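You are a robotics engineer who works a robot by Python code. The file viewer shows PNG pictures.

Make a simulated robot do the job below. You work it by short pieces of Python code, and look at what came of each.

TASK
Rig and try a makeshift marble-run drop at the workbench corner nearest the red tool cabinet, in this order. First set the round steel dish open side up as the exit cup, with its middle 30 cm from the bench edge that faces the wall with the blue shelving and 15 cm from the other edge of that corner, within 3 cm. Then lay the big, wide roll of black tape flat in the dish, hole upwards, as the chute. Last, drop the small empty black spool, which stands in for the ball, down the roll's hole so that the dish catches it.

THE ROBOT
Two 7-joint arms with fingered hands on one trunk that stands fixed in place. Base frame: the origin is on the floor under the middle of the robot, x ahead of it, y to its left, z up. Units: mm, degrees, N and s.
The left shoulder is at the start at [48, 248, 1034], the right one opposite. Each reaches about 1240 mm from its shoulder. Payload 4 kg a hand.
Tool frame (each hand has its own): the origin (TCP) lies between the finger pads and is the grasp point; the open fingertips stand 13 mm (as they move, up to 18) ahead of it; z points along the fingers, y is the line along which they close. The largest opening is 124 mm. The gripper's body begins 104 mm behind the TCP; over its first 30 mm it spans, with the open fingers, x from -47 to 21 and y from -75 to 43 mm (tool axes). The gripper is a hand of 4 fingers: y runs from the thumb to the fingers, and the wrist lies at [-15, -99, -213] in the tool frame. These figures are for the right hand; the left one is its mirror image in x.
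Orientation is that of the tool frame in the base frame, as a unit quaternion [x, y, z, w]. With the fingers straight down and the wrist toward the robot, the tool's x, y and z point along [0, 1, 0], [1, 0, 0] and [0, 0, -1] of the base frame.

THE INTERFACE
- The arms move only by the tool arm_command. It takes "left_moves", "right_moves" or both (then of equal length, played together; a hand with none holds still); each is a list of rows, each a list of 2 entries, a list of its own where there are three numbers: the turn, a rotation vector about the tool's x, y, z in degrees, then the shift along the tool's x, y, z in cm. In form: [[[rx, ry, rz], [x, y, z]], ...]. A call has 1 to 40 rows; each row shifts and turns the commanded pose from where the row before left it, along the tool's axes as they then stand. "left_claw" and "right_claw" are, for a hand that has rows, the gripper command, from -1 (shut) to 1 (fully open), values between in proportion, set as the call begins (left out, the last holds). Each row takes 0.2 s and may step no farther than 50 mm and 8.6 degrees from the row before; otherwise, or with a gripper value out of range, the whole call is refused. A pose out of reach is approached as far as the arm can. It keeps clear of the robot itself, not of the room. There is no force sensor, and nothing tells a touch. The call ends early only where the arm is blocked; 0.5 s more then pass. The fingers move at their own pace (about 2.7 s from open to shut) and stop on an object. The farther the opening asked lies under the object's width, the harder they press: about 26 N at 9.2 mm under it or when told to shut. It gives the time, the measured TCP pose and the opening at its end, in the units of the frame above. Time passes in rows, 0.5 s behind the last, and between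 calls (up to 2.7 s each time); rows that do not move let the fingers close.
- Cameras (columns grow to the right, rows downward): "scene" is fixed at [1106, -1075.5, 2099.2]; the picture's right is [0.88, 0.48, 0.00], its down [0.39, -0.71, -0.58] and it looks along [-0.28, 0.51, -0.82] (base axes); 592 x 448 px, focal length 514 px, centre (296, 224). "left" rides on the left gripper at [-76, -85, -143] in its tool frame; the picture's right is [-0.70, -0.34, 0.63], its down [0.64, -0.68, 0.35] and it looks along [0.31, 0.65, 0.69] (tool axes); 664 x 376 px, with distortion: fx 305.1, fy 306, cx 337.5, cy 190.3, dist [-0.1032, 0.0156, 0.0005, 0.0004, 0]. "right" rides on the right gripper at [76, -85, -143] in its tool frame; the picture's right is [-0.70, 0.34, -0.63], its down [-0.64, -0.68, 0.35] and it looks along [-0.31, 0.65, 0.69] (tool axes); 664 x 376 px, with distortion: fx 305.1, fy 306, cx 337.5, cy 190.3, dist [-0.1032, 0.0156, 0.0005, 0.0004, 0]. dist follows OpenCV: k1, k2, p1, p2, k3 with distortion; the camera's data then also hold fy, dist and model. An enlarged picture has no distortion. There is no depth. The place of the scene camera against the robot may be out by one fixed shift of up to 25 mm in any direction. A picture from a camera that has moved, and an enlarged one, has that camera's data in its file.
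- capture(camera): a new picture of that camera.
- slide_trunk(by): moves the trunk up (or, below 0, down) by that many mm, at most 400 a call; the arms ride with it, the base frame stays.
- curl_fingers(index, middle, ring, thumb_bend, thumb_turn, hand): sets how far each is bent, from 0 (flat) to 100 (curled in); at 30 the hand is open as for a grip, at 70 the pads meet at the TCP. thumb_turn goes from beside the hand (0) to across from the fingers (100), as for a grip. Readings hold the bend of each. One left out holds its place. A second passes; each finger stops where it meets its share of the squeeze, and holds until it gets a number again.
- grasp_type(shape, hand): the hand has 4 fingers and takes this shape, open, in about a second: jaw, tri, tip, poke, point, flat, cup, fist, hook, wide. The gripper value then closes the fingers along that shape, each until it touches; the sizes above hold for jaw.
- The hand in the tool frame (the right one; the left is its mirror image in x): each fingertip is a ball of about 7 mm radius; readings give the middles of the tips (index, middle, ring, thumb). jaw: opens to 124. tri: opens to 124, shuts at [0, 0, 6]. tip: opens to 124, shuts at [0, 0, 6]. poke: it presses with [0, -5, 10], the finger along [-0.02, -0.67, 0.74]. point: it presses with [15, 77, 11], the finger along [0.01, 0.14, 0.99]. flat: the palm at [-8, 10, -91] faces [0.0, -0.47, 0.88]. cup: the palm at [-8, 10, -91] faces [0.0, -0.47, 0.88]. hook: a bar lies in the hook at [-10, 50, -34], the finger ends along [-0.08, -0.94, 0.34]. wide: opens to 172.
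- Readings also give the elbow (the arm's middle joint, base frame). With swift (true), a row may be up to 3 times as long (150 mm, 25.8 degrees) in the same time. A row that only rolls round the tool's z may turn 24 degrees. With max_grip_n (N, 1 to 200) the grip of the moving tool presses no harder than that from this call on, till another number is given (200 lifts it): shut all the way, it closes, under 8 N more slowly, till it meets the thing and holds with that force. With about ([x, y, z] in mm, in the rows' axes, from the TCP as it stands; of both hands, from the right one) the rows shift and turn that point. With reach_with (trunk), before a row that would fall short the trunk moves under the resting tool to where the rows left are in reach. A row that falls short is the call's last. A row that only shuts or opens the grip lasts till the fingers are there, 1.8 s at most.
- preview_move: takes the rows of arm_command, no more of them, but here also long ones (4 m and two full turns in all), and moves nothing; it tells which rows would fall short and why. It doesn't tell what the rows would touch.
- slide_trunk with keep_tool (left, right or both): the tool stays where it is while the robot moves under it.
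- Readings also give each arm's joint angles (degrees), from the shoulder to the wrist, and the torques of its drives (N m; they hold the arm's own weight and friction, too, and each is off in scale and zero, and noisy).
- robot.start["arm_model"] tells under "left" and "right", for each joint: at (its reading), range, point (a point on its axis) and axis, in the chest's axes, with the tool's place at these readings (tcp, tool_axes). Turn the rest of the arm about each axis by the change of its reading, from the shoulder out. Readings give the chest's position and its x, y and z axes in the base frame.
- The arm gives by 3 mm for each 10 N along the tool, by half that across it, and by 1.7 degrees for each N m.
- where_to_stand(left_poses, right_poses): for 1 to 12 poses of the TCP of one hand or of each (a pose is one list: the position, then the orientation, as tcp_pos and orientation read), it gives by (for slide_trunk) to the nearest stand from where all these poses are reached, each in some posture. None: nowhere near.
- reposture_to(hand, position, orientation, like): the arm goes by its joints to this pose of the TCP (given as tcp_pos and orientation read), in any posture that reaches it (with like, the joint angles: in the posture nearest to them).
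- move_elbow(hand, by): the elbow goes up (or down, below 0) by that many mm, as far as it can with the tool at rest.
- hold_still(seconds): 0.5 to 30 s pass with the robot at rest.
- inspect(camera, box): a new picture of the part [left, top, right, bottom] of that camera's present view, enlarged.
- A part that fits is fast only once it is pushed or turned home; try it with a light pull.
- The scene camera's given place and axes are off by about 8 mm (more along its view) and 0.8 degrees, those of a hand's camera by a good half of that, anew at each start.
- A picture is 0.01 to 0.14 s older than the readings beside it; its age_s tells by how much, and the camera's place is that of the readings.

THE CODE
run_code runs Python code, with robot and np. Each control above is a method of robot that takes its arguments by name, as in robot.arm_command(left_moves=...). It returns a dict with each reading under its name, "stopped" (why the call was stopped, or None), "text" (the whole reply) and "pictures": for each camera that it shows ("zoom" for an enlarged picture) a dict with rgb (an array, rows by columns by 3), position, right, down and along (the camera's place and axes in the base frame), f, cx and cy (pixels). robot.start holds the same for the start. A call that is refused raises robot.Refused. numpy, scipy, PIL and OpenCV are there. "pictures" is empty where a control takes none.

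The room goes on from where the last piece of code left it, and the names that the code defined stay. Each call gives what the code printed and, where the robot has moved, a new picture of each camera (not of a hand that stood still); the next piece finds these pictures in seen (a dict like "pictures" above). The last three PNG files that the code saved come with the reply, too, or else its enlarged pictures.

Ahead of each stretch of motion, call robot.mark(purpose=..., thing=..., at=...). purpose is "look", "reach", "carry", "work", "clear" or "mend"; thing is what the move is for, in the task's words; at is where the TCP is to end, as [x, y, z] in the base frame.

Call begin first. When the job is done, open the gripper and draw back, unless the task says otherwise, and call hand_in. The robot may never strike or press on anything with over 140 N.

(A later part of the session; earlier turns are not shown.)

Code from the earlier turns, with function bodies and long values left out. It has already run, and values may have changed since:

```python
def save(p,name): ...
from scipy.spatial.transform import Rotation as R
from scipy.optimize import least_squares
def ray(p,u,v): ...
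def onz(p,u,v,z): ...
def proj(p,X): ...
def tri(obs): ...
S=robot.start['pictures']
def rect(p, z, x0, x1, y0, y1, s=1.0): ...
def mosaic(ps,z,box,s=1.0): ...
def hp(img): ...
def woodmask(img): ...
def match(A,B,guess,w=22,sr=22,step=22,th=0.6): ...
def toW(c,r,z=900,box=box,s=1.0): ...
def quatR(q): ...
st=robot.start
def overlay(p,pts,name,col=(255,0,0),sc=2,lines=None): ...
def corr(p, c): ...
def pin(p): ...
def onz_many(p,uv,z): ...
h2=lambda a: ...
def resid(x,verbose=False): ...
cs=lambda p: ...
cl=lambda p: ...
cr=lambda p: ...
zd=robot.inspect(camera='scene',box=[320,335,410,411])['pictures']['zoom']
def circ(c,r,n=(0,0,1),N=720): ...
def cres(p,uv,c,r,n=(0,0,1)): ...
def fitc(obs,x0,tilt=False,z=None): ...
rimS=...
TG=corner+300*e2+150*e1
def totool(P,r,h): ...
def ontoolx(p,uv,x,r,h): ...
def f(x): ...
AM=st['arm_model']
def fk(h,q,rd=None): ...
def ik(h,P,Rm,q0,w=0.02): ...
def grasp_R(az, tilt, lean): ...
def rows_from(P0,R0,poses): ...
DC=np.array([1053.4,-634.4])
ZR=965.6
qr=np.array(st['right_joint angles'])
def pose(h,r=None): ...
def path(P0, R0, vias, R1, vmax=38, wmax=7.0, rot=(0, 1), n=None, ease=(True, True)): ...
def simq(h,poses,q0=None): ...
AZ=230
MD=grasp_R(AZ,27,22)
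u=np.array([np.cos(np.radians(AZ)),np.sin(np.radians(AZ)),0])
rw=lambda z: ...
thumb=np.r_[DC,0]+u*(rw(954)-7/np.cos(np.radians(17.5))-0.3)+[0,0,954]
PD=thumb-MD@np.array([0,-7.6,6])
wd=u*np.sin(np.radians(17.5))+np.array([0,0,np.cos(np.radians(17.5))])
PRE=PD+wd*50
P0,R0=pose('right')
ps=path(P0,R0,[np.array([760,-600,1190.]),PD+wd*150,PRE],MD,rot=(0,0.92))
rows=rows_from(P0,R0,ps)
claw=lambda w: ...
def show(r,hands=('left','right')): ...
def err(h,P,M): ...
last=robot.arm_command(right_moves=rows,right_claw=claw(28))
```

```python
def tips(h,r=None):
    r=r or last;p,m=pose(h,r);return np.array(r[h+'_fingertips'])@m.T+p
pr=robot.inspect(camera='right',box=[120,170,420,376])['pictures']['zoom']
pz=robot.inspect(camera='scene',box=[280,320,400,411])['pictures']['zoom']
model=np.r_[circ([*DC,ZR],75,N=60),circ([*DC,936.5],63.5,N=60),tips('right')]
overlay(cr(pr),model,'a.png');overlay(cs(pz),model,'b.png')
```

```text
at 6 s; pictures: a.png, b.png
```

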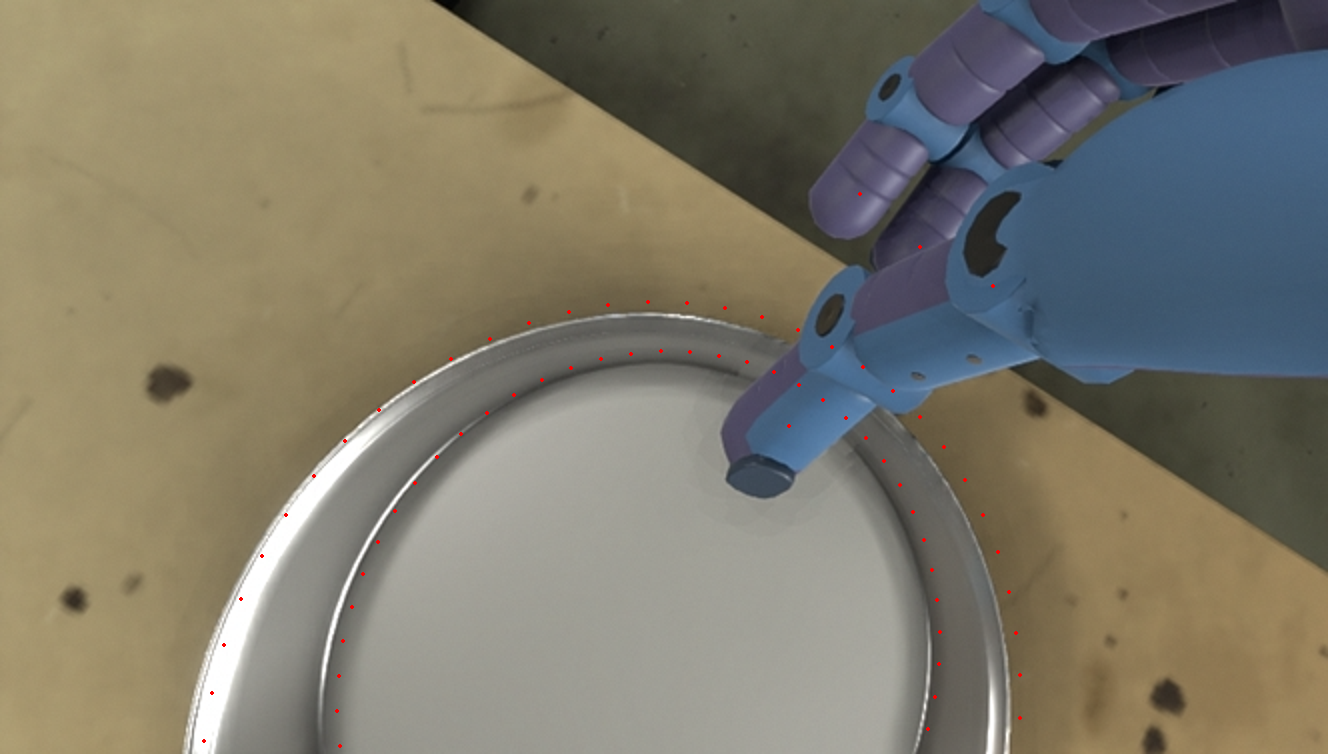

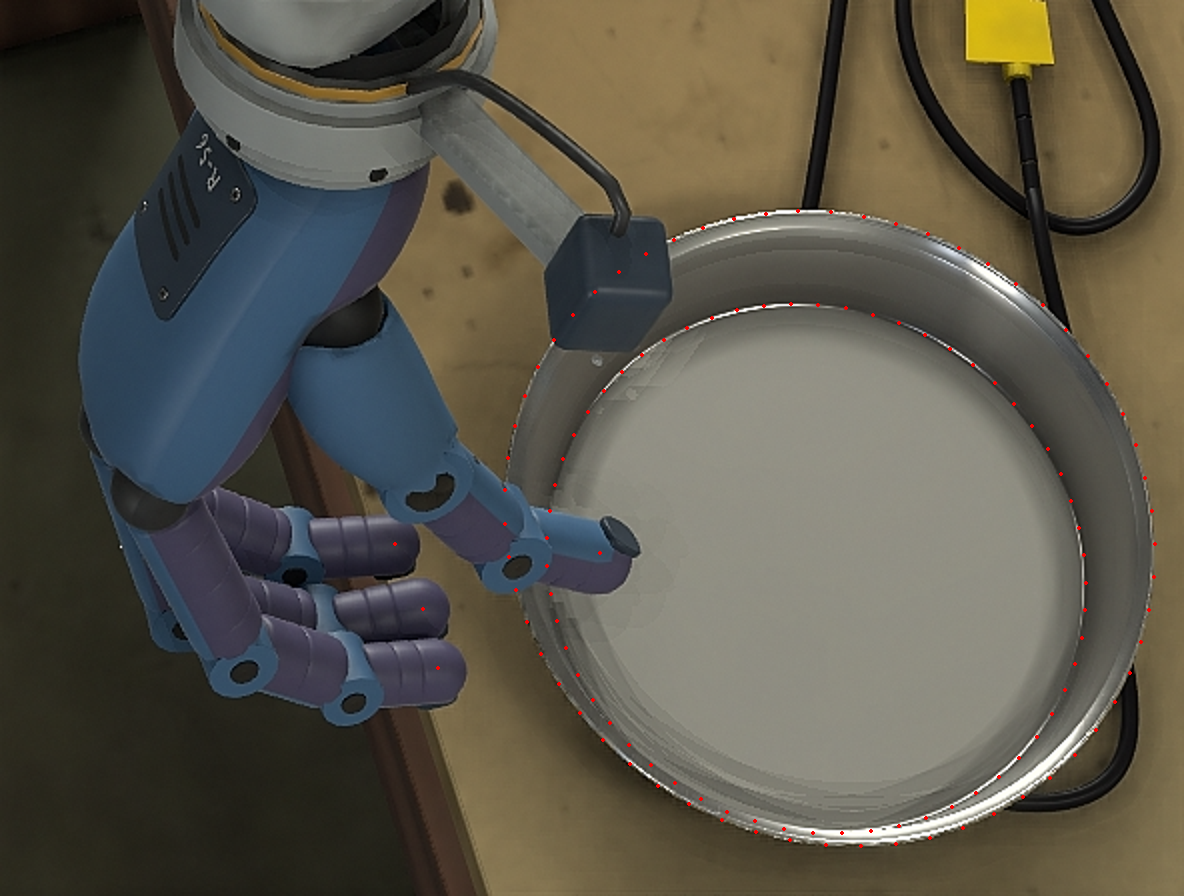

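```python
rr=robot.capture(camera='right');print(rr.keys());print(rr['text'][:1500])
def camtool(p,r,h):
    P,M=pose(h,r);return (p['position']-P)@M, M.T@np.array([p['right'],p['down'],p['along']]).T
print(camtool(S['right'],st,'right'));print(camtool(pr,last,'right'));print(camtool(last['pictures']['right'],last,'right'))
for n,a,b in [('thj2',(830,315),(517,566)),('thj1',(990,232),(430,491)),('thtip',(765,440),(600,562)),('ixdip',(889,86),(354,703)),('ixtip',(843,205),(433,673))]:
    X_,e=tri([(cr(pr),*h2(a)),(cs(pz),*h2(b))]);print(n,totool(X_,last,'right'),e)
```

```text
dict_keys(['stopped', 'text', 'taken', 'pictures'])
taken
(array([  76.1 ,  -83.2 , -142.37]), array([[-0.7 , -0.64, -0.32],
       [ 0.34, -0.68,  0.65],
       [-0.63,  0.35,  0.69]]))
(array([  77.24,  -84.8 , -141.53]), array([[-0.69, -0.65, -0.32],
       [ 0.34, -0.68,  0.65],
       [-0.64,  0.34,  0.69]]))
Traceback (most recent call last):
  File "code17", line 5, in <module>
    print(camtool(S['right'],st,'right'));print(camtool(pr,last,'right'));print(camtool(last['pictures']['right'],last,'right'))
                                                                                        ~~~~~~~~~~~~~~~~^^^^^^^^^
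KeyError: 'right'
at 6 s; pictures: none, as the robot has not moved
```

```python
print(camtool(seen['right'],last,'right'));print(camtool(rr['pictures']['right'],last,'right'))
for n,a,b in [('thj2',(830,315),(517,566)),('thj1',(990,232),(430,491)),('thtip',(765,440),(600,562)),('ixdip',(889,86),(354,703)),('ixtip',(843,205),(433,673))]:
    X_,e=tri([(cr(pr),*h2(a)),(cs(pz),*h2(b))]);print(n,totool(X_,last,'right'),e)
for n,b,x in [('thj2',(517,566),9),('thj1',(430,491),12),('thtip',(600,562),0),('ixdip',(354,703),16),('ixpip',(237,671),17),('ixtip',(433,673),7.5),('thbase',(350,320),8)]:
    print(n,ontoolx(cs(pz),h2(b),x,last,'right'))
rimR2=h2([(645,313),(500,340),(400,392),(300,485),(220,620),(185,745),(750,328),(930,462),(985,565),(1012,700)])
print(fitc([(cs(zd),rimS),(cr(pr),rimR2)],[1050,-630,965,75]))
print(fitc([(cr(pr),rimR2)],[1050,-630,965,75],z=965.6))
```

```text
(array([  77.24,  -84.8 , -141.53]), array([[-0.69, -0.65, -0.32],
       [ 0.34, -0.68,  0.65],
       [-0.64,  0.34,  0.69]]))
(array([  77.24,  -84.8 , -141.53]), array([[-0.69, -0.65, -0.32],
       [ 0.34, -0.68,  0.65],
       [-0.64,  0.34,  0.69]]))
thj2 [ 10.57 -11.71 -14.22] [1.7, 1.7]
thj1 [ 13.45 -10.15 -52.01] [1.6, 1.6]
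thtip [ -0.66 -22.39  11.3 ] [2.1, 2.1]
ixdip [16.58 36.39 -8.  ] [1.5, 1.5]
ixtip [ 5.22 23.09 10.66] [2.2, 2.2]
thj2 [  9.   -10.14 -14.21]
thj1 [ 12.    -9.54 -52.61]
thtip [  0.   -20.94   9.04]
ixdip [16.   36.96 -9.4 ]
ixpip [ 17.    49.84 -38.53]
ixtip [ 7.5  22.78  5.15]
thbase [   8.    -22.38 -105.99]
(array([1054.73, -634.48,  967.89,   74.49]), np.float64(1.1611636926862645))
(array([1056.64, -632.39,  965.6 ,   75.37]), np.float64(0.28754700722192605))
at 6 s; pictures: none, as the robot has not moved
```

```python
qn=np.array(last['right_joint angles'])
print(fk('right',qn)[0],last['right_tcp_pos'])
DC=np.array([1054.5,-633.7])
def dish_grasp(az,tau,lean,zth=947.5):
    M=grasp_R(az,tau,lean);u=np.array([np.cos(np.radians(az)),np.sin(np.radians(az)),0])
    th=np.r_[DC,0]+u*(rw(zth)-7/np.cos(np.radians(17.5))-0.5)+[0,0,zth]
    return th-M@np.array([0,-8.,6]),M,u
for tau in (0,-6):
 for az in (230,245,260,275):
  for lean in (22,30,38):
    P,M,u=dish_grasp(az,tau,lean)
    q,e=ik('right',P,M,qn);print(tau,az,lean,q.round(0),round(e,1),'elbow',fk('right',q)[2][3].round(0),'wrist',fk('right',q)[2][5].round(0))
```

```text
[1000.36 -700.85 1007.09] [998.5, -698.4, 1004.0]
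0 230 22 [ 102.   26.  -62.   22.   20. -103.  121.] 0.0 elbow [ 536. -456. 1063.] wrist [1001. -548. 1145.]
0 230 30 [  98.   33.  -62.   38.   19. -105.  129.] 0.0 elbow [ 511. -509. 1027.] wrist [ 981. -530. 1130.]
0 230 38 [  95.   36.  -61.   47.   16. -105.  135.] 0.0 elbow [ 494. -536. 1002.] wrist [ 962. -515. 1111.]
0 245 22 [100.  32. -62.  32.  23. -97. 111.] 0.0 elbow [ 514. -503. 1043.] wrist [ 981. -564. 1145.]
0 245 30 [ 96.  37. -61.  44.  22. -97. 119.] 0.0 elbow [ 490. -544. 1015.] wrist [ 957. -553. 1130.]
0 245 38 [ 93.  41. -60.  53.  19. -95. 126.] 0.0 elbow [ 469. -570.  991.] wrist [ 935. -543. 1111.]
0 260 22 [ 99.  35. -60.  36.  26. -89.  99.] 0.0 elbow [ 501. -527. 1034.] wrist [ 965. -586. 1145.]
0 260 30 [ 95.  40. -59.  47.  25. -87. 107.] 0.0 elbow [ 474. -565. 1007.] wrist [ 939. -581. 1130.]
0 260 38 [ 91.  44. -57.  55.  23. -84. 115.] 0.0 elbow [ 451. -591.  985.] wrist [ 915. -577. 1111.]
0 275 22 [ 98.  36. -58.  36.  30. -79.  86.] 0.0 elbow [ 494. -537. 1031.] wrist [ 956. -610. 1145.]
0 275 30 [ 94.  41. -56.  46.  30. -77.  93.] 0.0 elbow [ 467. -575. 1004.] wrist [ 930. -613. 1130.]
0 275 38 [ 90.  45. -55.  54.  29. -72. 101.] 0.0 elbow [ 442. -601.  981.] wrist [ 905. -615. 1111.]
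-6 230 22 [ 104.   21.  -65.   11.   16. -100.  117.] 0.2 elbow [ 552. -410. 1079.] wrist [1014. -532. 1135.]
-6 230 30 [  99.   31.  -65.   35.   16. -106.  126.] 0.0 elbow [ 520. -492. 1032.] wrist [ 993. -516. 1119.]
-6 230 38 [  96.   35.  -65.   45.   13. -106.  133.] 0.0 elbow [ 502. -525. 1007.] wrist [ 973. -502. 1101.]
-6 245 22 [100.  31. -64.  31.  20. -98. 110.] 0.0 elbow [ 520. -493. 1043.] wrist [ 989. -546. 1135.]
-6 245 30 [ 97.  37. -64.  44.  18. -97. 118.] 0.0 elbow [ 494. -536. 1016.] wrist [ 965. -536. 1119.]
-6 245 38 [ 93.  40. -63.  53.  15. -96. 124.] 0.0 elbow [ 474. -564.  994.] wrist [ 942. -528. 1101.]
-6 260 22 [ 99.  35. -63.  38.  22. -89. 100.] 0.0 elbow [ 500. -527. 1031.] wrist [ 969. -566. 1135.]
-6 260 30 [ 95.  40. -62.  48.  21. -87. 108.] 0.0 elbow [ 475. -564. 1006.] wrist [ 942. -563. 1119.]
-6 260 38 [ 92.  44. -60.  56.  19. -84. 115.] 0.0 elbow [ 452. -591.  985.] wrist [ 918. -561. 1101.]
-6 275 22 [ 97.  38. -61.  40.  26. -79.  88.] 0.0 elbow [ 488. -546. 1023.] wrist [ 954. -590. 1135.]
-6 275 30 [ 94.  42. -59.  49.  26. -76.  95.] 0.0 elbow [ 462. -580. 1000.] wrist [ 928. -594. 1119.]
-6 275 38 [ 90.  46. -58.  56.  25. -72. 102.] 0.0 elbow [ 438. -606.  980.] wrist [ 904. -598. 1101.]
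at 6 s; pictures: none, as the robot has not moved
```

```python
PD,MD,u=dish_grasp(245,-7,22,947.5)
wd=u*np.sin(np.radians(17.5))+np.array([0,0,np.cos(np.radians(17.5))])
P0,R0=pose('right')
ps=path(P0,R0,[PD+wd*45,PD+wd*25,PD],MD,rot=(0,0.58),vmax=14,wmax=7)
def handpts(rd,h,w=None):
    T=np.array(rd[h+'_fingertips']);out=[]
    for k in range(3):
        dip=T[k]+[0,14.5,-14.5];out+=[(T[k]+(dip-T[k])*t,7+2*t) for t in (0,.5,1)]
    j2=T[3]+[0,11.5,-21.5];out+=[(T[3]+(j2-T[3])*t,7+2*t) for t in (0,.5,1)]
    return out
prof=np.array([[r,936.] for r in np.linspace(0,63.5,30)]+[[rw(z),z] for z in np.linspace(936,963,30)]+[[73.5,965],[75,965.6]])
def clear_dish(P,M,hp_,c):
    o=[]
    for p,r in hp_:
        w=P+M@p;o.append(np.min(np.hypot(prof[:,0]-np.linalg.norm(w[:2]-c),prof[:,1]-w[2]))-r)
    return np.array(o)
hp_=handpts(last,'right')
for P,M in ps: c=clear_dish(P,M,hp_,DC);print(P.round(0),c[:9].min().round(1),c[9:].min().round(1))
for nme,t in (('ix',[8,7,5]),('mid',[-9,7,5]),('ring',[-25,8,0]),('th',[0,-8,6]),('j2',[0,4,-16])):
    w=PD+MD@np.array(t);print(nme,w,'r',np.linalg.norm(w[:2]-DC).round(1),'wall',rw(w[2]).round(1))
rows=rows_from(P0,R0,ps);print(len(rows),max(np.linalg.norm(r[0]) for r in rows))
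print(robot.preview_move(right_moves=rows)['text'])
```

```text
[1001. -699. 1003.] 26.4 36.2
[1005. -700. 1001.] 25.1 32.9
[1010. -701.  997.] 23.7 28.0
[1014. -702.  993.] 22.2 22.9
[1017. -701.  988.] 20.3 18.2
[1019. -700.  982.] 17.6 14.1
[1022. -698.  971.] 12.3 11.2
[1023. -695.  962.] 8.6 9.2
[1024. -694.  956.] 9.1 3.8
[1024. -693.  954.] 9.7 1.9
ix [1029.74 -703.47  953.22] r 74.0 wall 68.9
mid [1015.12 -697.51  946.9 ] r 75.0 wall 66.9
ring [ 999.49 -691.5   945.68] r 79.8 wall 66.6
th [1029.44 -687.43  947.5 ] r 59.3 wall 67.1
j2 [1017.99 -692.49  969.21] r 69.2 wall 74.0
10 6.893982019751582
every row is in reach
right fingertips at the last pose, as now bent (base frame): [[1022.0, -715.0, 957.0], [1007.0, -709.0, 951.0], [991.0, -703.0, 950.0], [1033.0, -674.0, 947.0]]
at 6 s; pictures: scene
```

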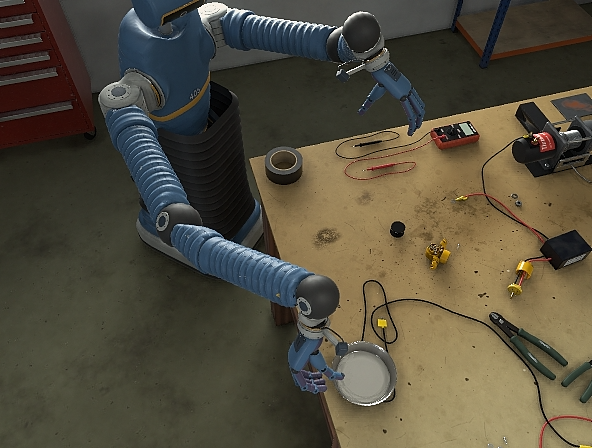

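```python
robot.mark(purpose='reach',thing='round steel dish',at=PD.round(0).tolist())
last=robot.arm_command(right_moves=rows)
show(last,['right']);err('right',PD,MD);print(tips('right'))
pr=robot.inspect(camera='right',box=[130,130,430,376])['pictures']['zoom']
pz=robot.inspect(camera='scene',box=[300,325,420,416])['pictures']['zoom']
model=np.r_[circ([1053.4,-634.4,ZR],75,N=60),tips('right')]
overlay(cr(pr),model,'a.png');overlay(cs(pz),model,'b.png')
```

```text
t 8.7 stopped None
right [1022.2, -690.7, 956.3] [0.96, -0.2, 0.172, 0.094] w 29.4 bend [61.0, 61.0, 61.0, 60.0, 100.0] 
 tips [[7.5, 21.1, 4.7], [-9.1, 21.1, 4.9], [-24.6, 21.6, -0.3], [-0.4, -22.2, 6.8]] 
 q [100.7, 31.1, -65.1, 31.4, 19.7, -97.7, 109.9] tq [54.07, -0.88, 7.06, 6.4, -0.69, 0.03, -0.12] elbow [507.6, -486.5, 1053.5]
chest [17.0, -4.0, 1041.7]
err [-2.14  2.36  2.3 ] [ 0.63 -0.25  0.01]
[[1021.25 -713.55  957.08]
 [1007.02 -707.76  950.79]
 [ 991.94 -701.46  949.94]
 [1033.09 -672.22  947.4 ]]
at 9 s; pictures: scene, right, a.png, b.png
```

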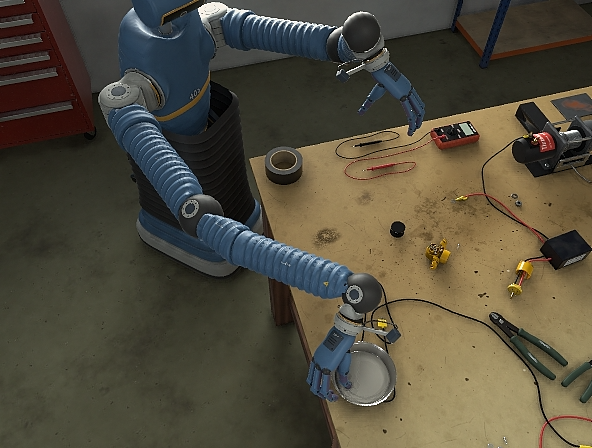

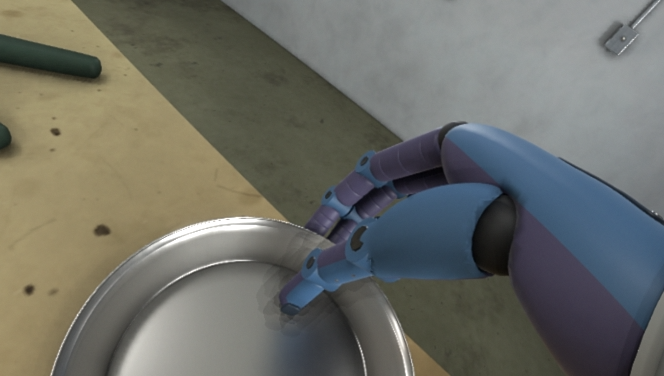

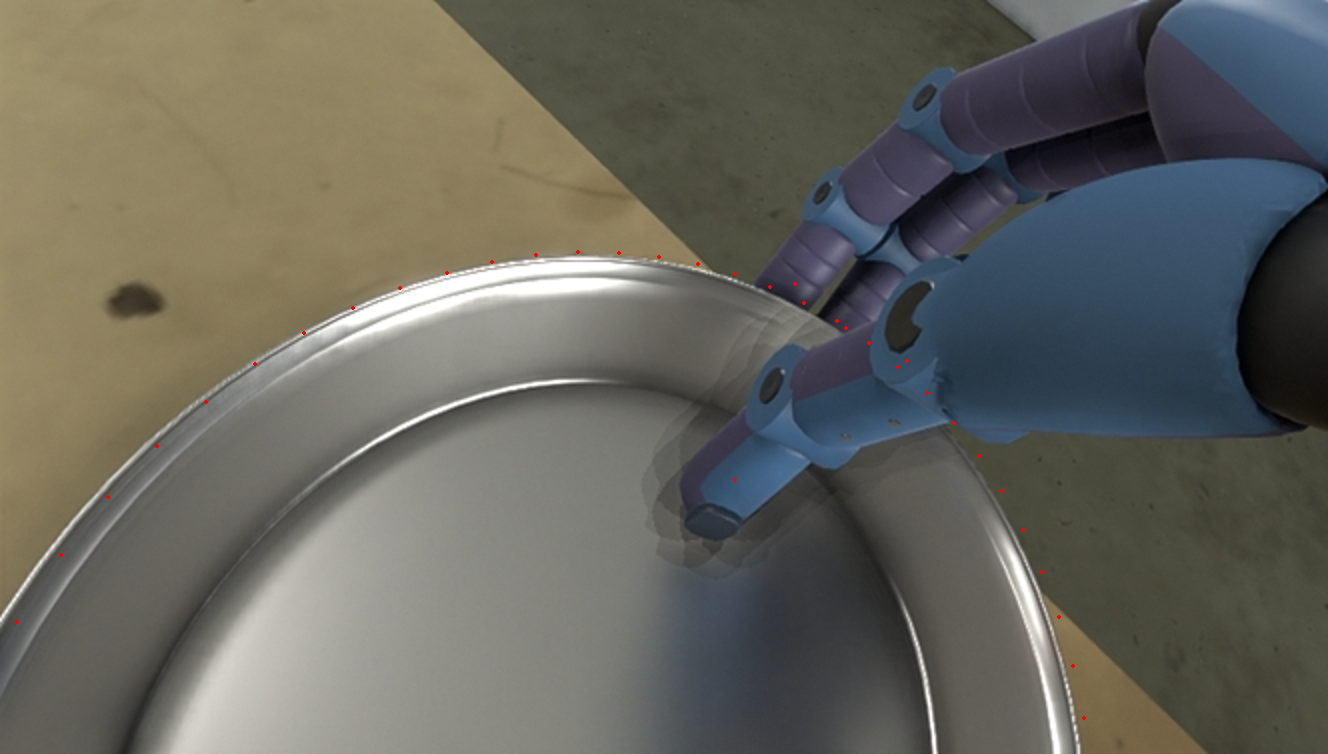

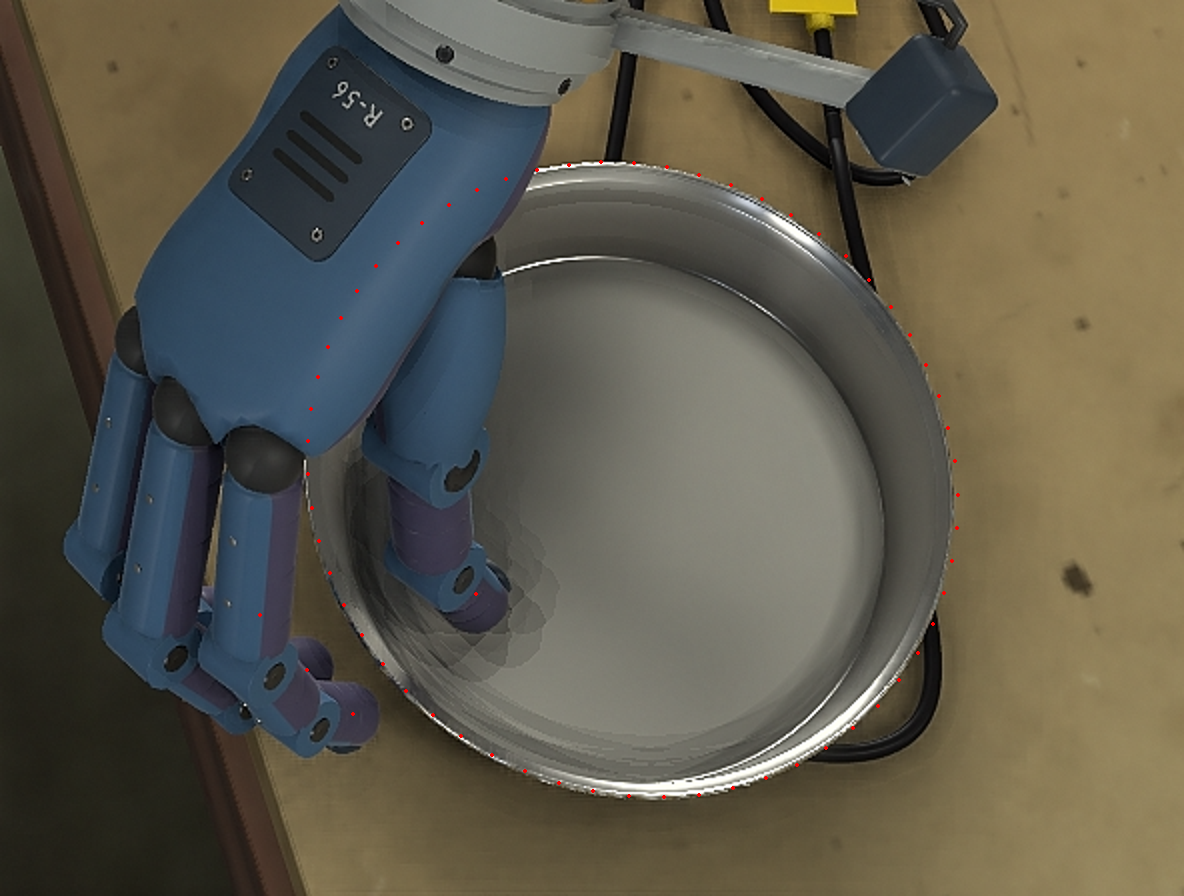

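```python
Z=[[0,0,0],[0,0,0]]
last=robot.arm_command(right_moves=[Z],right_claw=-1)
show(last,['right']);print(tips('right'))
pr=robot.inspect(camera='right',box=[130,130,430,376])['pictures']['zoom']
pz=robot.inspect(camera='scene',box=[300,325,420,416])['pictures']['zoom']
model=np.r_[circ([1053.4,-634.4,ZR],75,N=60),tips('right')]
overlay(cr(pr),model,'a.png');overlay(cs(pz),model,'b.png')
```

```text
t 10.6 stopped None
right [1022.4, -691.9, 957.9] [0.96, -0.201, 0.173, 0.092] w 0.1 bend [69.0, 70.0, 71.0, 71.0, 100.0] 
 tips [[12.6, 5.7, 4.1], [-9.2, 6.5, 4.1], [-24.9, 1.4, -0.4], [1.1, -8.1, 6.7]] 
 q [100.8, 31.1, -65.0, 31.3, 19.8, -97.6, 109.8] tq [51.46, -1.11, 6.42, 5.64, -0.58, -0.17, -0.19] elbow [508.4, -490.6, 1055.4]
chest [15.5, -3.0, 1042.6]
[[1032.06 -702.51  959.37]
 [1012.99 -695.52  951.42]
 [1000.3  -684.25  949.23]
 [1028.7  -686.63  951.25]]
at 11 s; pictures: scene, right, a.png, b.png
```

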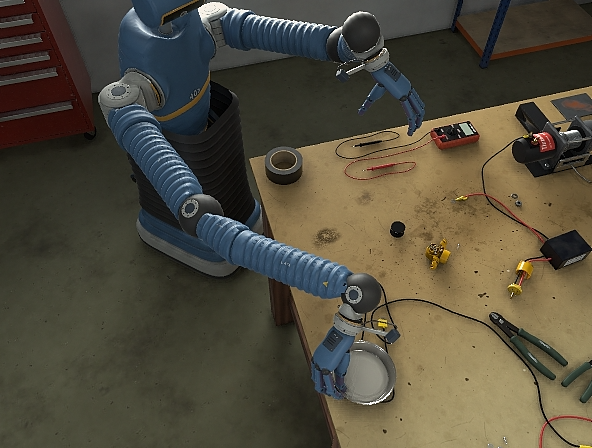

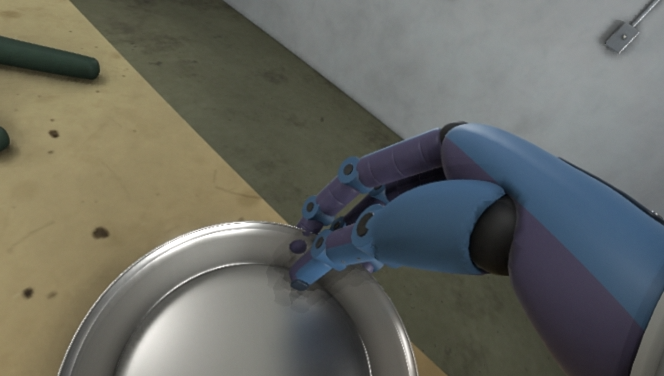

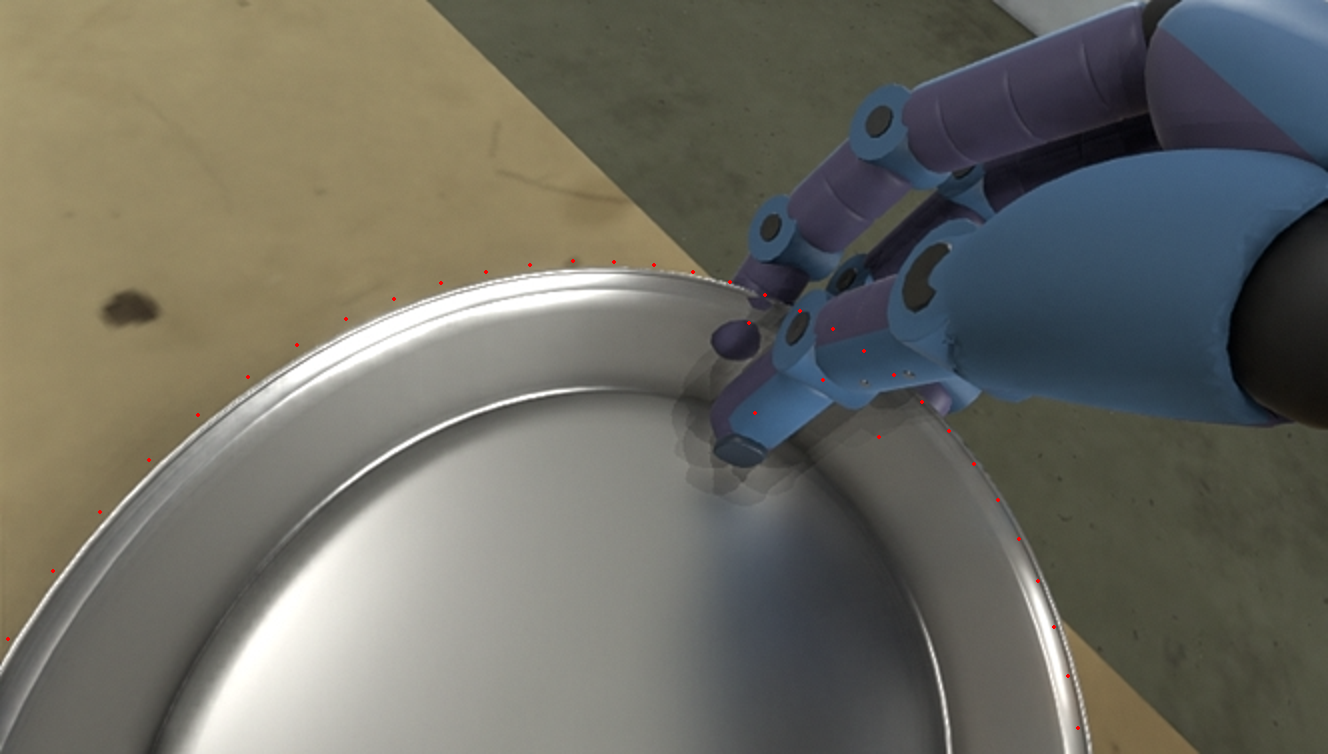

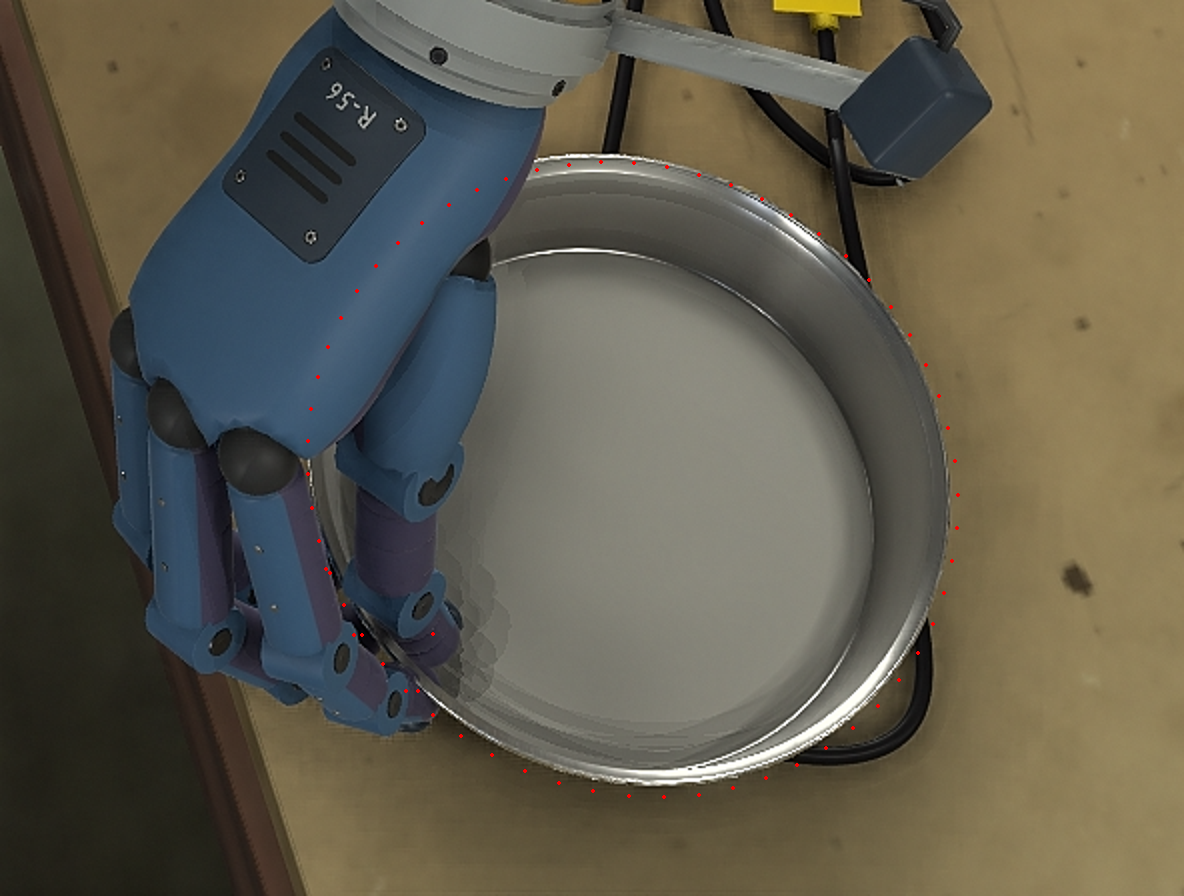

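```python
P0,R0=pose('right');PG,MG=P0.copy(),R0.copy()
ps=path(P0,R0,[P0+[0,0,25],P0+[-3,4,55]],R0,vmax=16)
robot.mark(purpose='carry',thing='round steel dish',at=[764,-333,957])
last=robot.arm_command(right_moves=rows_from(P0,R0,ps))
show(last,['right']);print(tips('right'))
pr=robot.inspect(camera='right',box=[40,150,440,376])['pictures']['zoom']
pz=robot.inspect(camera='scene',box=[305,310,425,401])['pictures']['zoom']
p1,m1=pose('right')
model=np.r_[circ(np.array([1053.4,-634.4,ZR])+p1-PG,75,N=60),tips('right')]
overlay(cr(pr),model,'a.png');overlay(cs(pz),model,'b.png')
```

```text
t 12.6 stopped None
right [1019.4, -688.2, 1010.6] [0.96, -0.199, 0.172, 0.096] w 0.2 bend [70.0, 70.0, 71.0, 72.0, 100.0] 
 tips [[9.7, 4.8, 5.1], [-10.5, 6.5, 4.9], [-26.2, 1.0, 0.2], [0.1, -7.0, 6.3]] 
 q [104.4, 29.7, -64.7, 29.2, 18.1, -99.0, 106.9] tq [56.5, -2.3, 6.53, 7.54, -0.89, 0.08, 0.03] elbow [513.9, -476.6, 1086.5]
chest [17.1, -4.6, 1042.5]
[[1027.25 -697.21 1010.03]
 [1009.09 -691.64 1002.96]
 [ 996.47 -680.01 1000.88]
 [1024.23 -683.51 1004.01]]
at 13 s; pictures: scene, right, a.png, b.png
```

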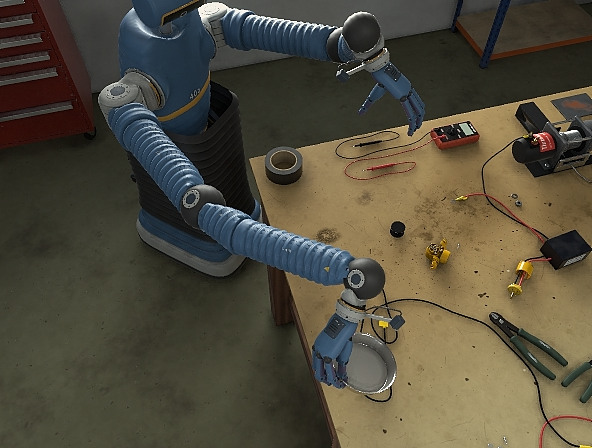

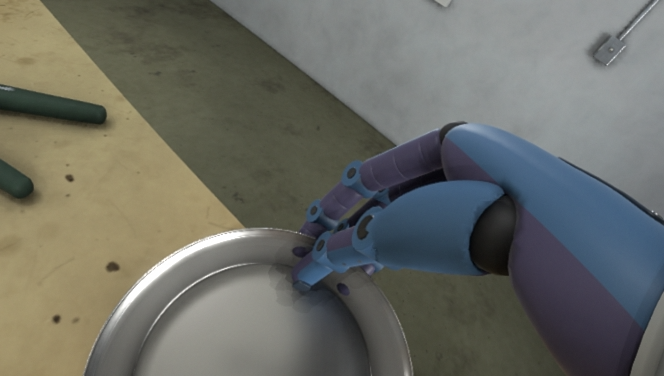

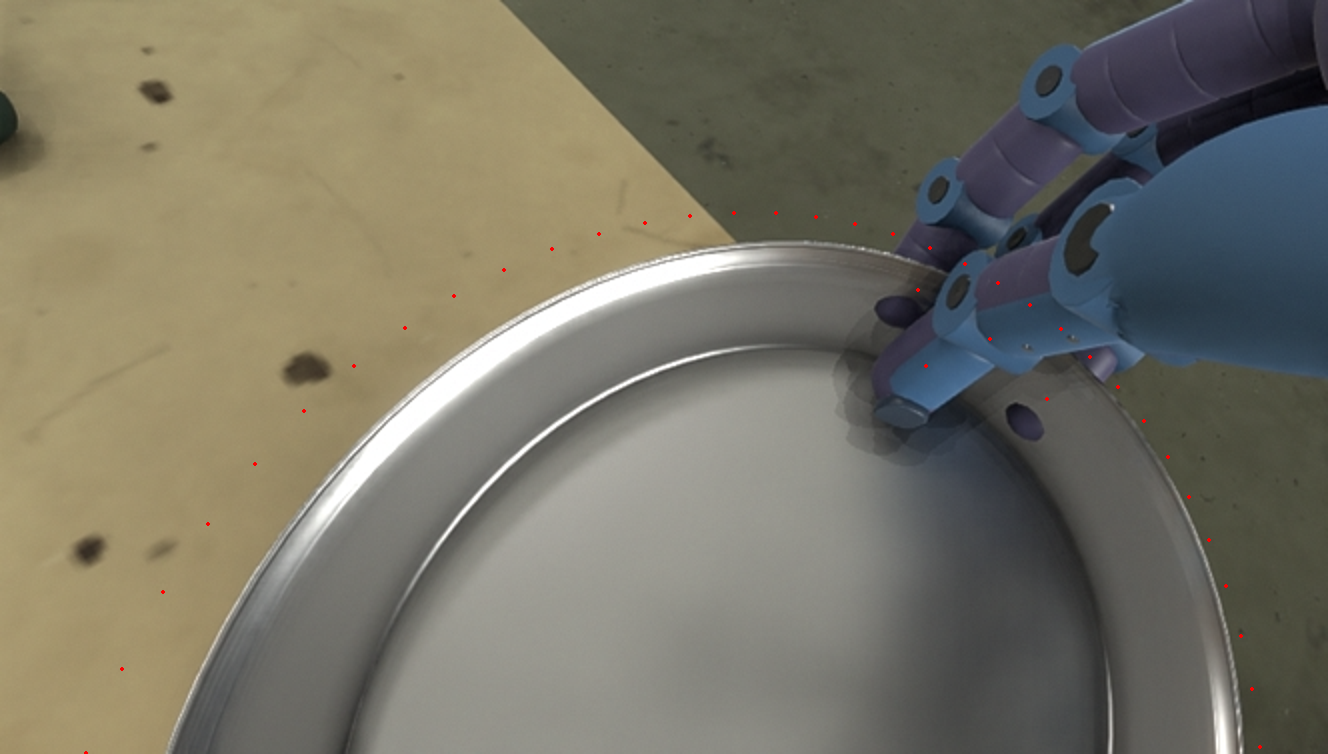

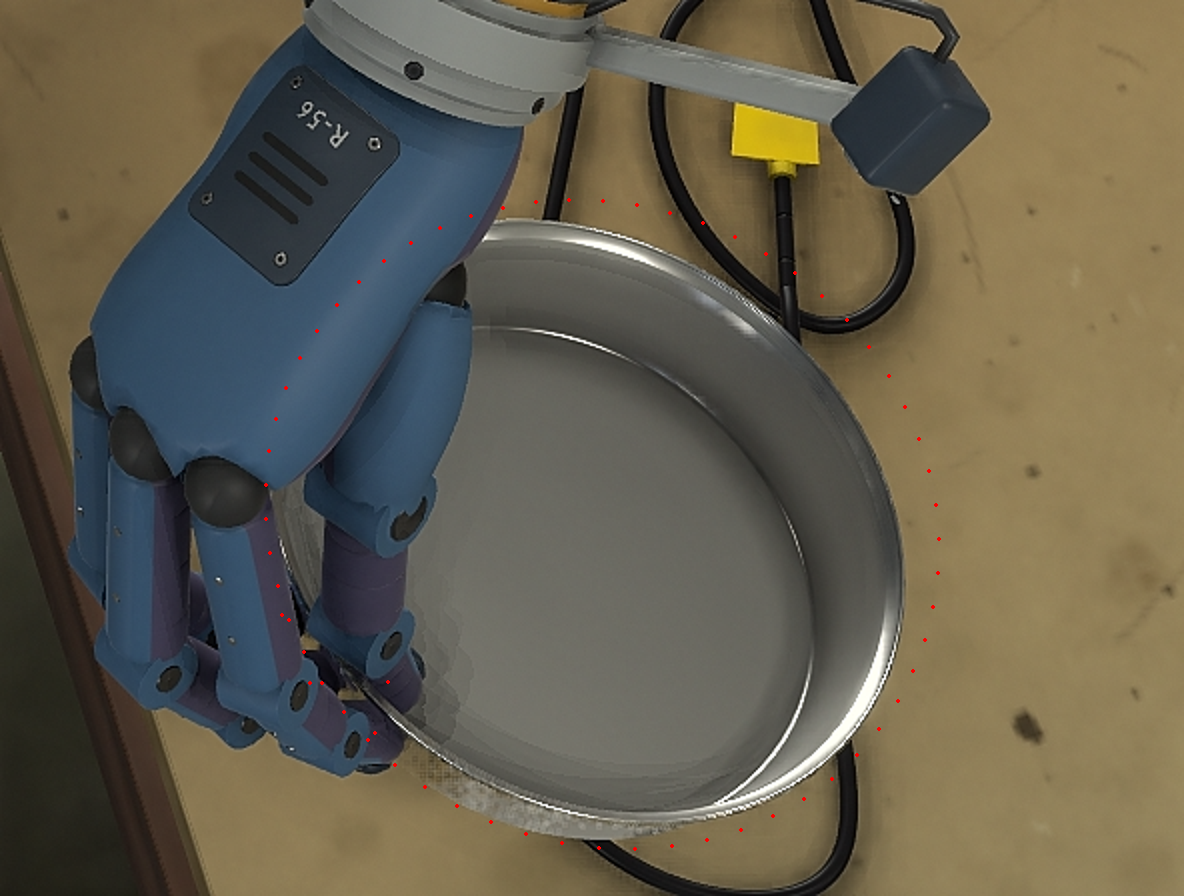

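```python
def fit_tilt(obs,c0,r,n0=(0,0)):
    def f(x): return np.concatenate([cres(p,uv,x[:3],r,(x[3]/100,x[4]/100,1)) for p,uv in obs])
    s=least_squares(f,np.r_[c0,n0[0]*100+1.,n0[1]*100+1.],diff_step=1e-4,x_scale=1.0)
    n=np.array([s.x[3]/100,s.x[4]/100,1]);n/=np.linalg.norm(n)
    return s.x[:3],n,np.degrees(np.arccos(n[2])),np.sqrt(np.mean(s.fun**2))
a=h2([(790,240),(600,277),(450,360),(320,492),(240,610),(168,752),(900,254),(1120,395),(1190,505),(1230,640),(1243,750)])
b=h2([(520,218),(650,243),(800,345),(880,465),(905,590),(851,740),(760,803),(640,821),(520,797),(420,742)])
cD,nD,tl,e=fit_tilt([(cr(pr),a),(cs(pz),b)],[1048,-630,1000],75,(0.1,0.2));print(cD,nD,tl,e)
p1,m1=pose('right');print('in tool',totool(cD,last,'right'),nD@m1)
print('lowest',circ(cD-30*nD,63.5,nD)[:,2].min(),circ(cD-45*nD,40,nD)[:,2].min())
```

```text
[1047.34 -625.86 1004.66] [0.08 0.22 0.97] 13.734197117314867 0.8031810018079736
in tool [  0.12 -68.54  -2.12] [ 0.35 -0.12 -0.93]
lowest 960.4383660876056 951.4465744125936
at 13 s; pictures: none, as the robot has not moved
```

```python
def level(n):
    ax=np.cross(n,[0,0,1.]);s=np.linalg.norm(ax)
    return R.from_rotvec(ax/s*np.arcsin(s)).as_matrix() if s>1e-9 else np.eye(3)
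Rz=lambda a:R.from_euler('z',a,degrees=True).as_matrix()
P0,R0=pose('right');cT=totool(cD,last,'right')
for yaw in (0,12,25):
    M1=Rz(yaw)@level(nD)@R0;P1=np.r_[TG,ZR+28]-M1@cT
    q,e=ik('right',P1,M1,np.array(last['right_joint angles']));print(yaw,P1,q.round(0),round(e,1),fk('right',q)[2][[3,5]].round(0))
M1=Rz(10)@level(nD)@R0;P1=np.r_[TG,ZR+28]-M1@cT
ps=path(P0,R0,[P0+[-50,60,25],P1+[40,-50,45],P1],M1,vmax=32,rot=(0,0.7))
rows=rows_from(P0,R0,ps);print(len(rows));simq('right',ps)
print(robot.preview_move(right_moves=rows)['text'])
```

```text
0 [ 736.75 -331.1   983.19] [ 128.   48. -107.  107.   85. -115.  172.] 9.9 [[ 397. -614. 1195.]
 [ 690. -232. 1191.]]
12 [ 750.21 -335.52  983.19] [ 122.   50.  -99.  109.   76. -115.  162.] 0.0 [[ 395. -630. 1155.]
 [ 679. -243. 1188.]]
25 [ 765.48 -337.03  983.19] [ 110.   52.  -84.  109.   66. -115.  145.] 0.0 [[ 397. -644. 1094.]
 [ 675. -263. 1188.]]
17
0 [1015. -682. 1013.] [ 103.   32.  -64.   34.   19. -102.  108.] 0.0 elb [ 516. -497. 1069.]
3 [ 961. -614. 1023.] [  99.   40.  -62.   59.   26. -115.  114.] 0.0 elb [ 476. -564. 1039.]
6 [ 903. -539. 1024.] [ 110.   48.  -83.   77.   52. -115.  130.] 0.0 elb [ 425. -617. 1097.]
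9 [ 846. -463. 1019.] [ 115.   52.  -90.   91.   64. -115.  142.] 0.0 elb [ 398. -638. 1121.]
12 [ 789. -388. 1006.] [ 121.   51.  -97.  102.   73. -115.  154.] 0.0 elb [ 389. -637. 1151.]
15 [ 750. -338.  986.] [ 126.   50. -104.  108.   79. -113.  164.] 0.0 elb [ 391. -626. 1178.]
16 [ 748. -335.  983.] [ 127.   49. -106.  109.   80. -112.  165.] 0.0 elb [ 390. -624. 1186.]
every row is in reach
right fingertips at the last pose, as now bent (base frame): [[758.0, -342.0, 982.0], [739.0, -338.0, 974.0], [724.0, -328.0, 974.0], [752.0, -327.0, 978.0]]
at 13 s; pictures: scene
```

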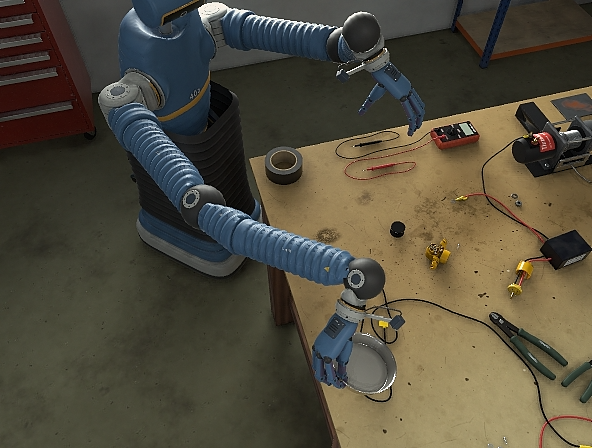

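```python
for yaw in (35,45,55):
    M1=Rz(yaw)@level(nD)@R0;P1=np.r_[TG,ZR+28]-M1@cT
    q,e=ik('right',P1,M1,np.array(last['right_joint angles']));print(yaw,P1,q.round(0),round(e,1),fk('right',q)[2][[3,5]].round(0),'cam',(P1+M1@[76,-85,-143]).round(0))
M1=Rz(48)@level(nD)@R0;P1=np.r_[TG,ZR+28]-M1@cT
ps=path(P0,R0,[P0+[-45,55,28],P1+[35,-50,45],P1],M1,vmax=32,rot=(0,0.92))
rows=rows_from(P0,R0,ps);print(len(rows));simq('right',ps)
nT=nD@R0
print([round(float(circ(P+M@cT-45*(M@nT),45,M@nT)[:,2].min())) for P,M in ps])
print(robot.preview_move(right_moves=rows)['text'])
```

```text
35 [ 777.23 -335.83  983.19] [ 103.   53.  -75.  109.   60. -113.  133.] 0.0 [[ 397. -648. 1055.]
 [ 676. -279. 1188.]] cam [ 786. -269. 1153.]
45 [ 788.6  -332.61  983.19] [ 100.   54.  -70.  109.   58. -108.  122.] 0.0 [[ 394. -651. 1037.]
 [ 679. -294. 1188.]] cam [ 785. -265. 1153.]
55 [ 799.23 -327.46  983.19] [  97.   54.  -67.  108.   58. -103.  112.] 0.0 [[ 392. -653. 1023.]
 [ 684. -308. 1188.]] cam [ 784. -261. 1153.]
17
0 [1015. -682. 1013.] [ 103.   32.  -64.   34.   19. -101.  107.] 0.0 elb [ 516. -498. 1068.]
3 [ 968. -614. 1025.] [  99.   41.  -63.   60.   26. -111.  109.] 0.0 elb [ 471. -570. 1039.]
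6 [ 920. -538. 1026.] [  98.   47.  -63.   78.   37. -113.  110.] 0.0 elb [ 435. -612. 1030.]
9 [ 874. -462. 1020.] [  98.   51.  -65.   91.   47. -110.  111.] 0.0 elb [ 408. -639. 1032.]
12 [ 827. -386. 1007.] [  99.   54.  -67.  102.   56. -107.  113.] 0.0 elb [ 392. -653. 1036.]
15 [ 794. -334.  986.] [ 101.   54.  -72.  108.   59. -105.  119.] 0.0 elb [ 390. -654. 1043.]
16 [ 792. -331.  983.] [ 102.   54.  -73.  109.   60. -105.  120.] 0.0 elb [ 389. -655. 1048.]
[953, 959, 965, 969, 972, 974, 976, 978, 978, 978, 977, 975, 971, 965, 957, 951, 949]
every row is in reach
right fingertips at the last pose, as now bent (base frame): [[805.0, -330.0, 982.0], [787.0, -339.0, 974.0], [770.0, -340.0, 974.0], [791.0, -322.0, 977.0]]
at 13 s; pictures: scene
```

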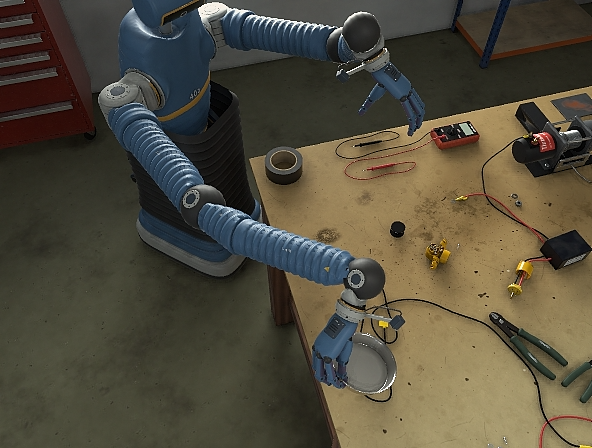

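```python
robot.mark(purpose='carry',thing='round steel dish',at=(P1-[0,0,28]).round(0).tolist())
last=robot.arm_command(right_moves=rows)
show(last,['right']);err('right',P1,M1)
pr=robot.inspect(camera='right',box=[40,150,440,376])['pictures']['zoom']
uv=proj(cs(S['scene']),np.r_[TG,ZR+28])[0];print(uv)
pz=robot.inspect(camera='scene',box=[int(uv[0]-50),int(uv[1]-38),int(uv[0]+50),int(uv[1]+38)])['pictures']['zoom']
pl=robot.inspect(camera='left',box=[500,160,664,376])['pictures']['zoom']
p1,m1=pose('right')
model=np.r_[circ(p1+m1@cT,75,m1@nT,N=60),tips('right')]
overlay(cr(pr),model,'a.png');overlay(cs(pz),model,'b.png');overlay(cl(pl),model,'c.png')
```

```text
t 17.2 stopped None
right [791.5, -330.9, 982.8] [0.964, 0.186, 0.164, -0.095] w 0.1 bend [71.0, 71.0, 71.0, 73.0, 100.0] 
 tips [[7.9, 1.7, 4.0], [-10.4, 3.1, 4.2], [-24.8, 3.2, 0.3], [0.0, 2.9, 5.2]] 
 q [95.2, 52.5, -63.9, 108.2, 55.4, -109.2, 116.8] tq [38.8, 1.32, 15.63, 0.83, -0.59, -0.02, -0.19] elbow [390.8, -642.2, 1016.4]
chest [16.7, -2.7, 1037.2]
err [-0.38  0.36 -0.39] [-0.08  0.01  0.14]
[324.45 205.98]
at 18 s; pictures: scene, right, a.png, b.png, c.png
```

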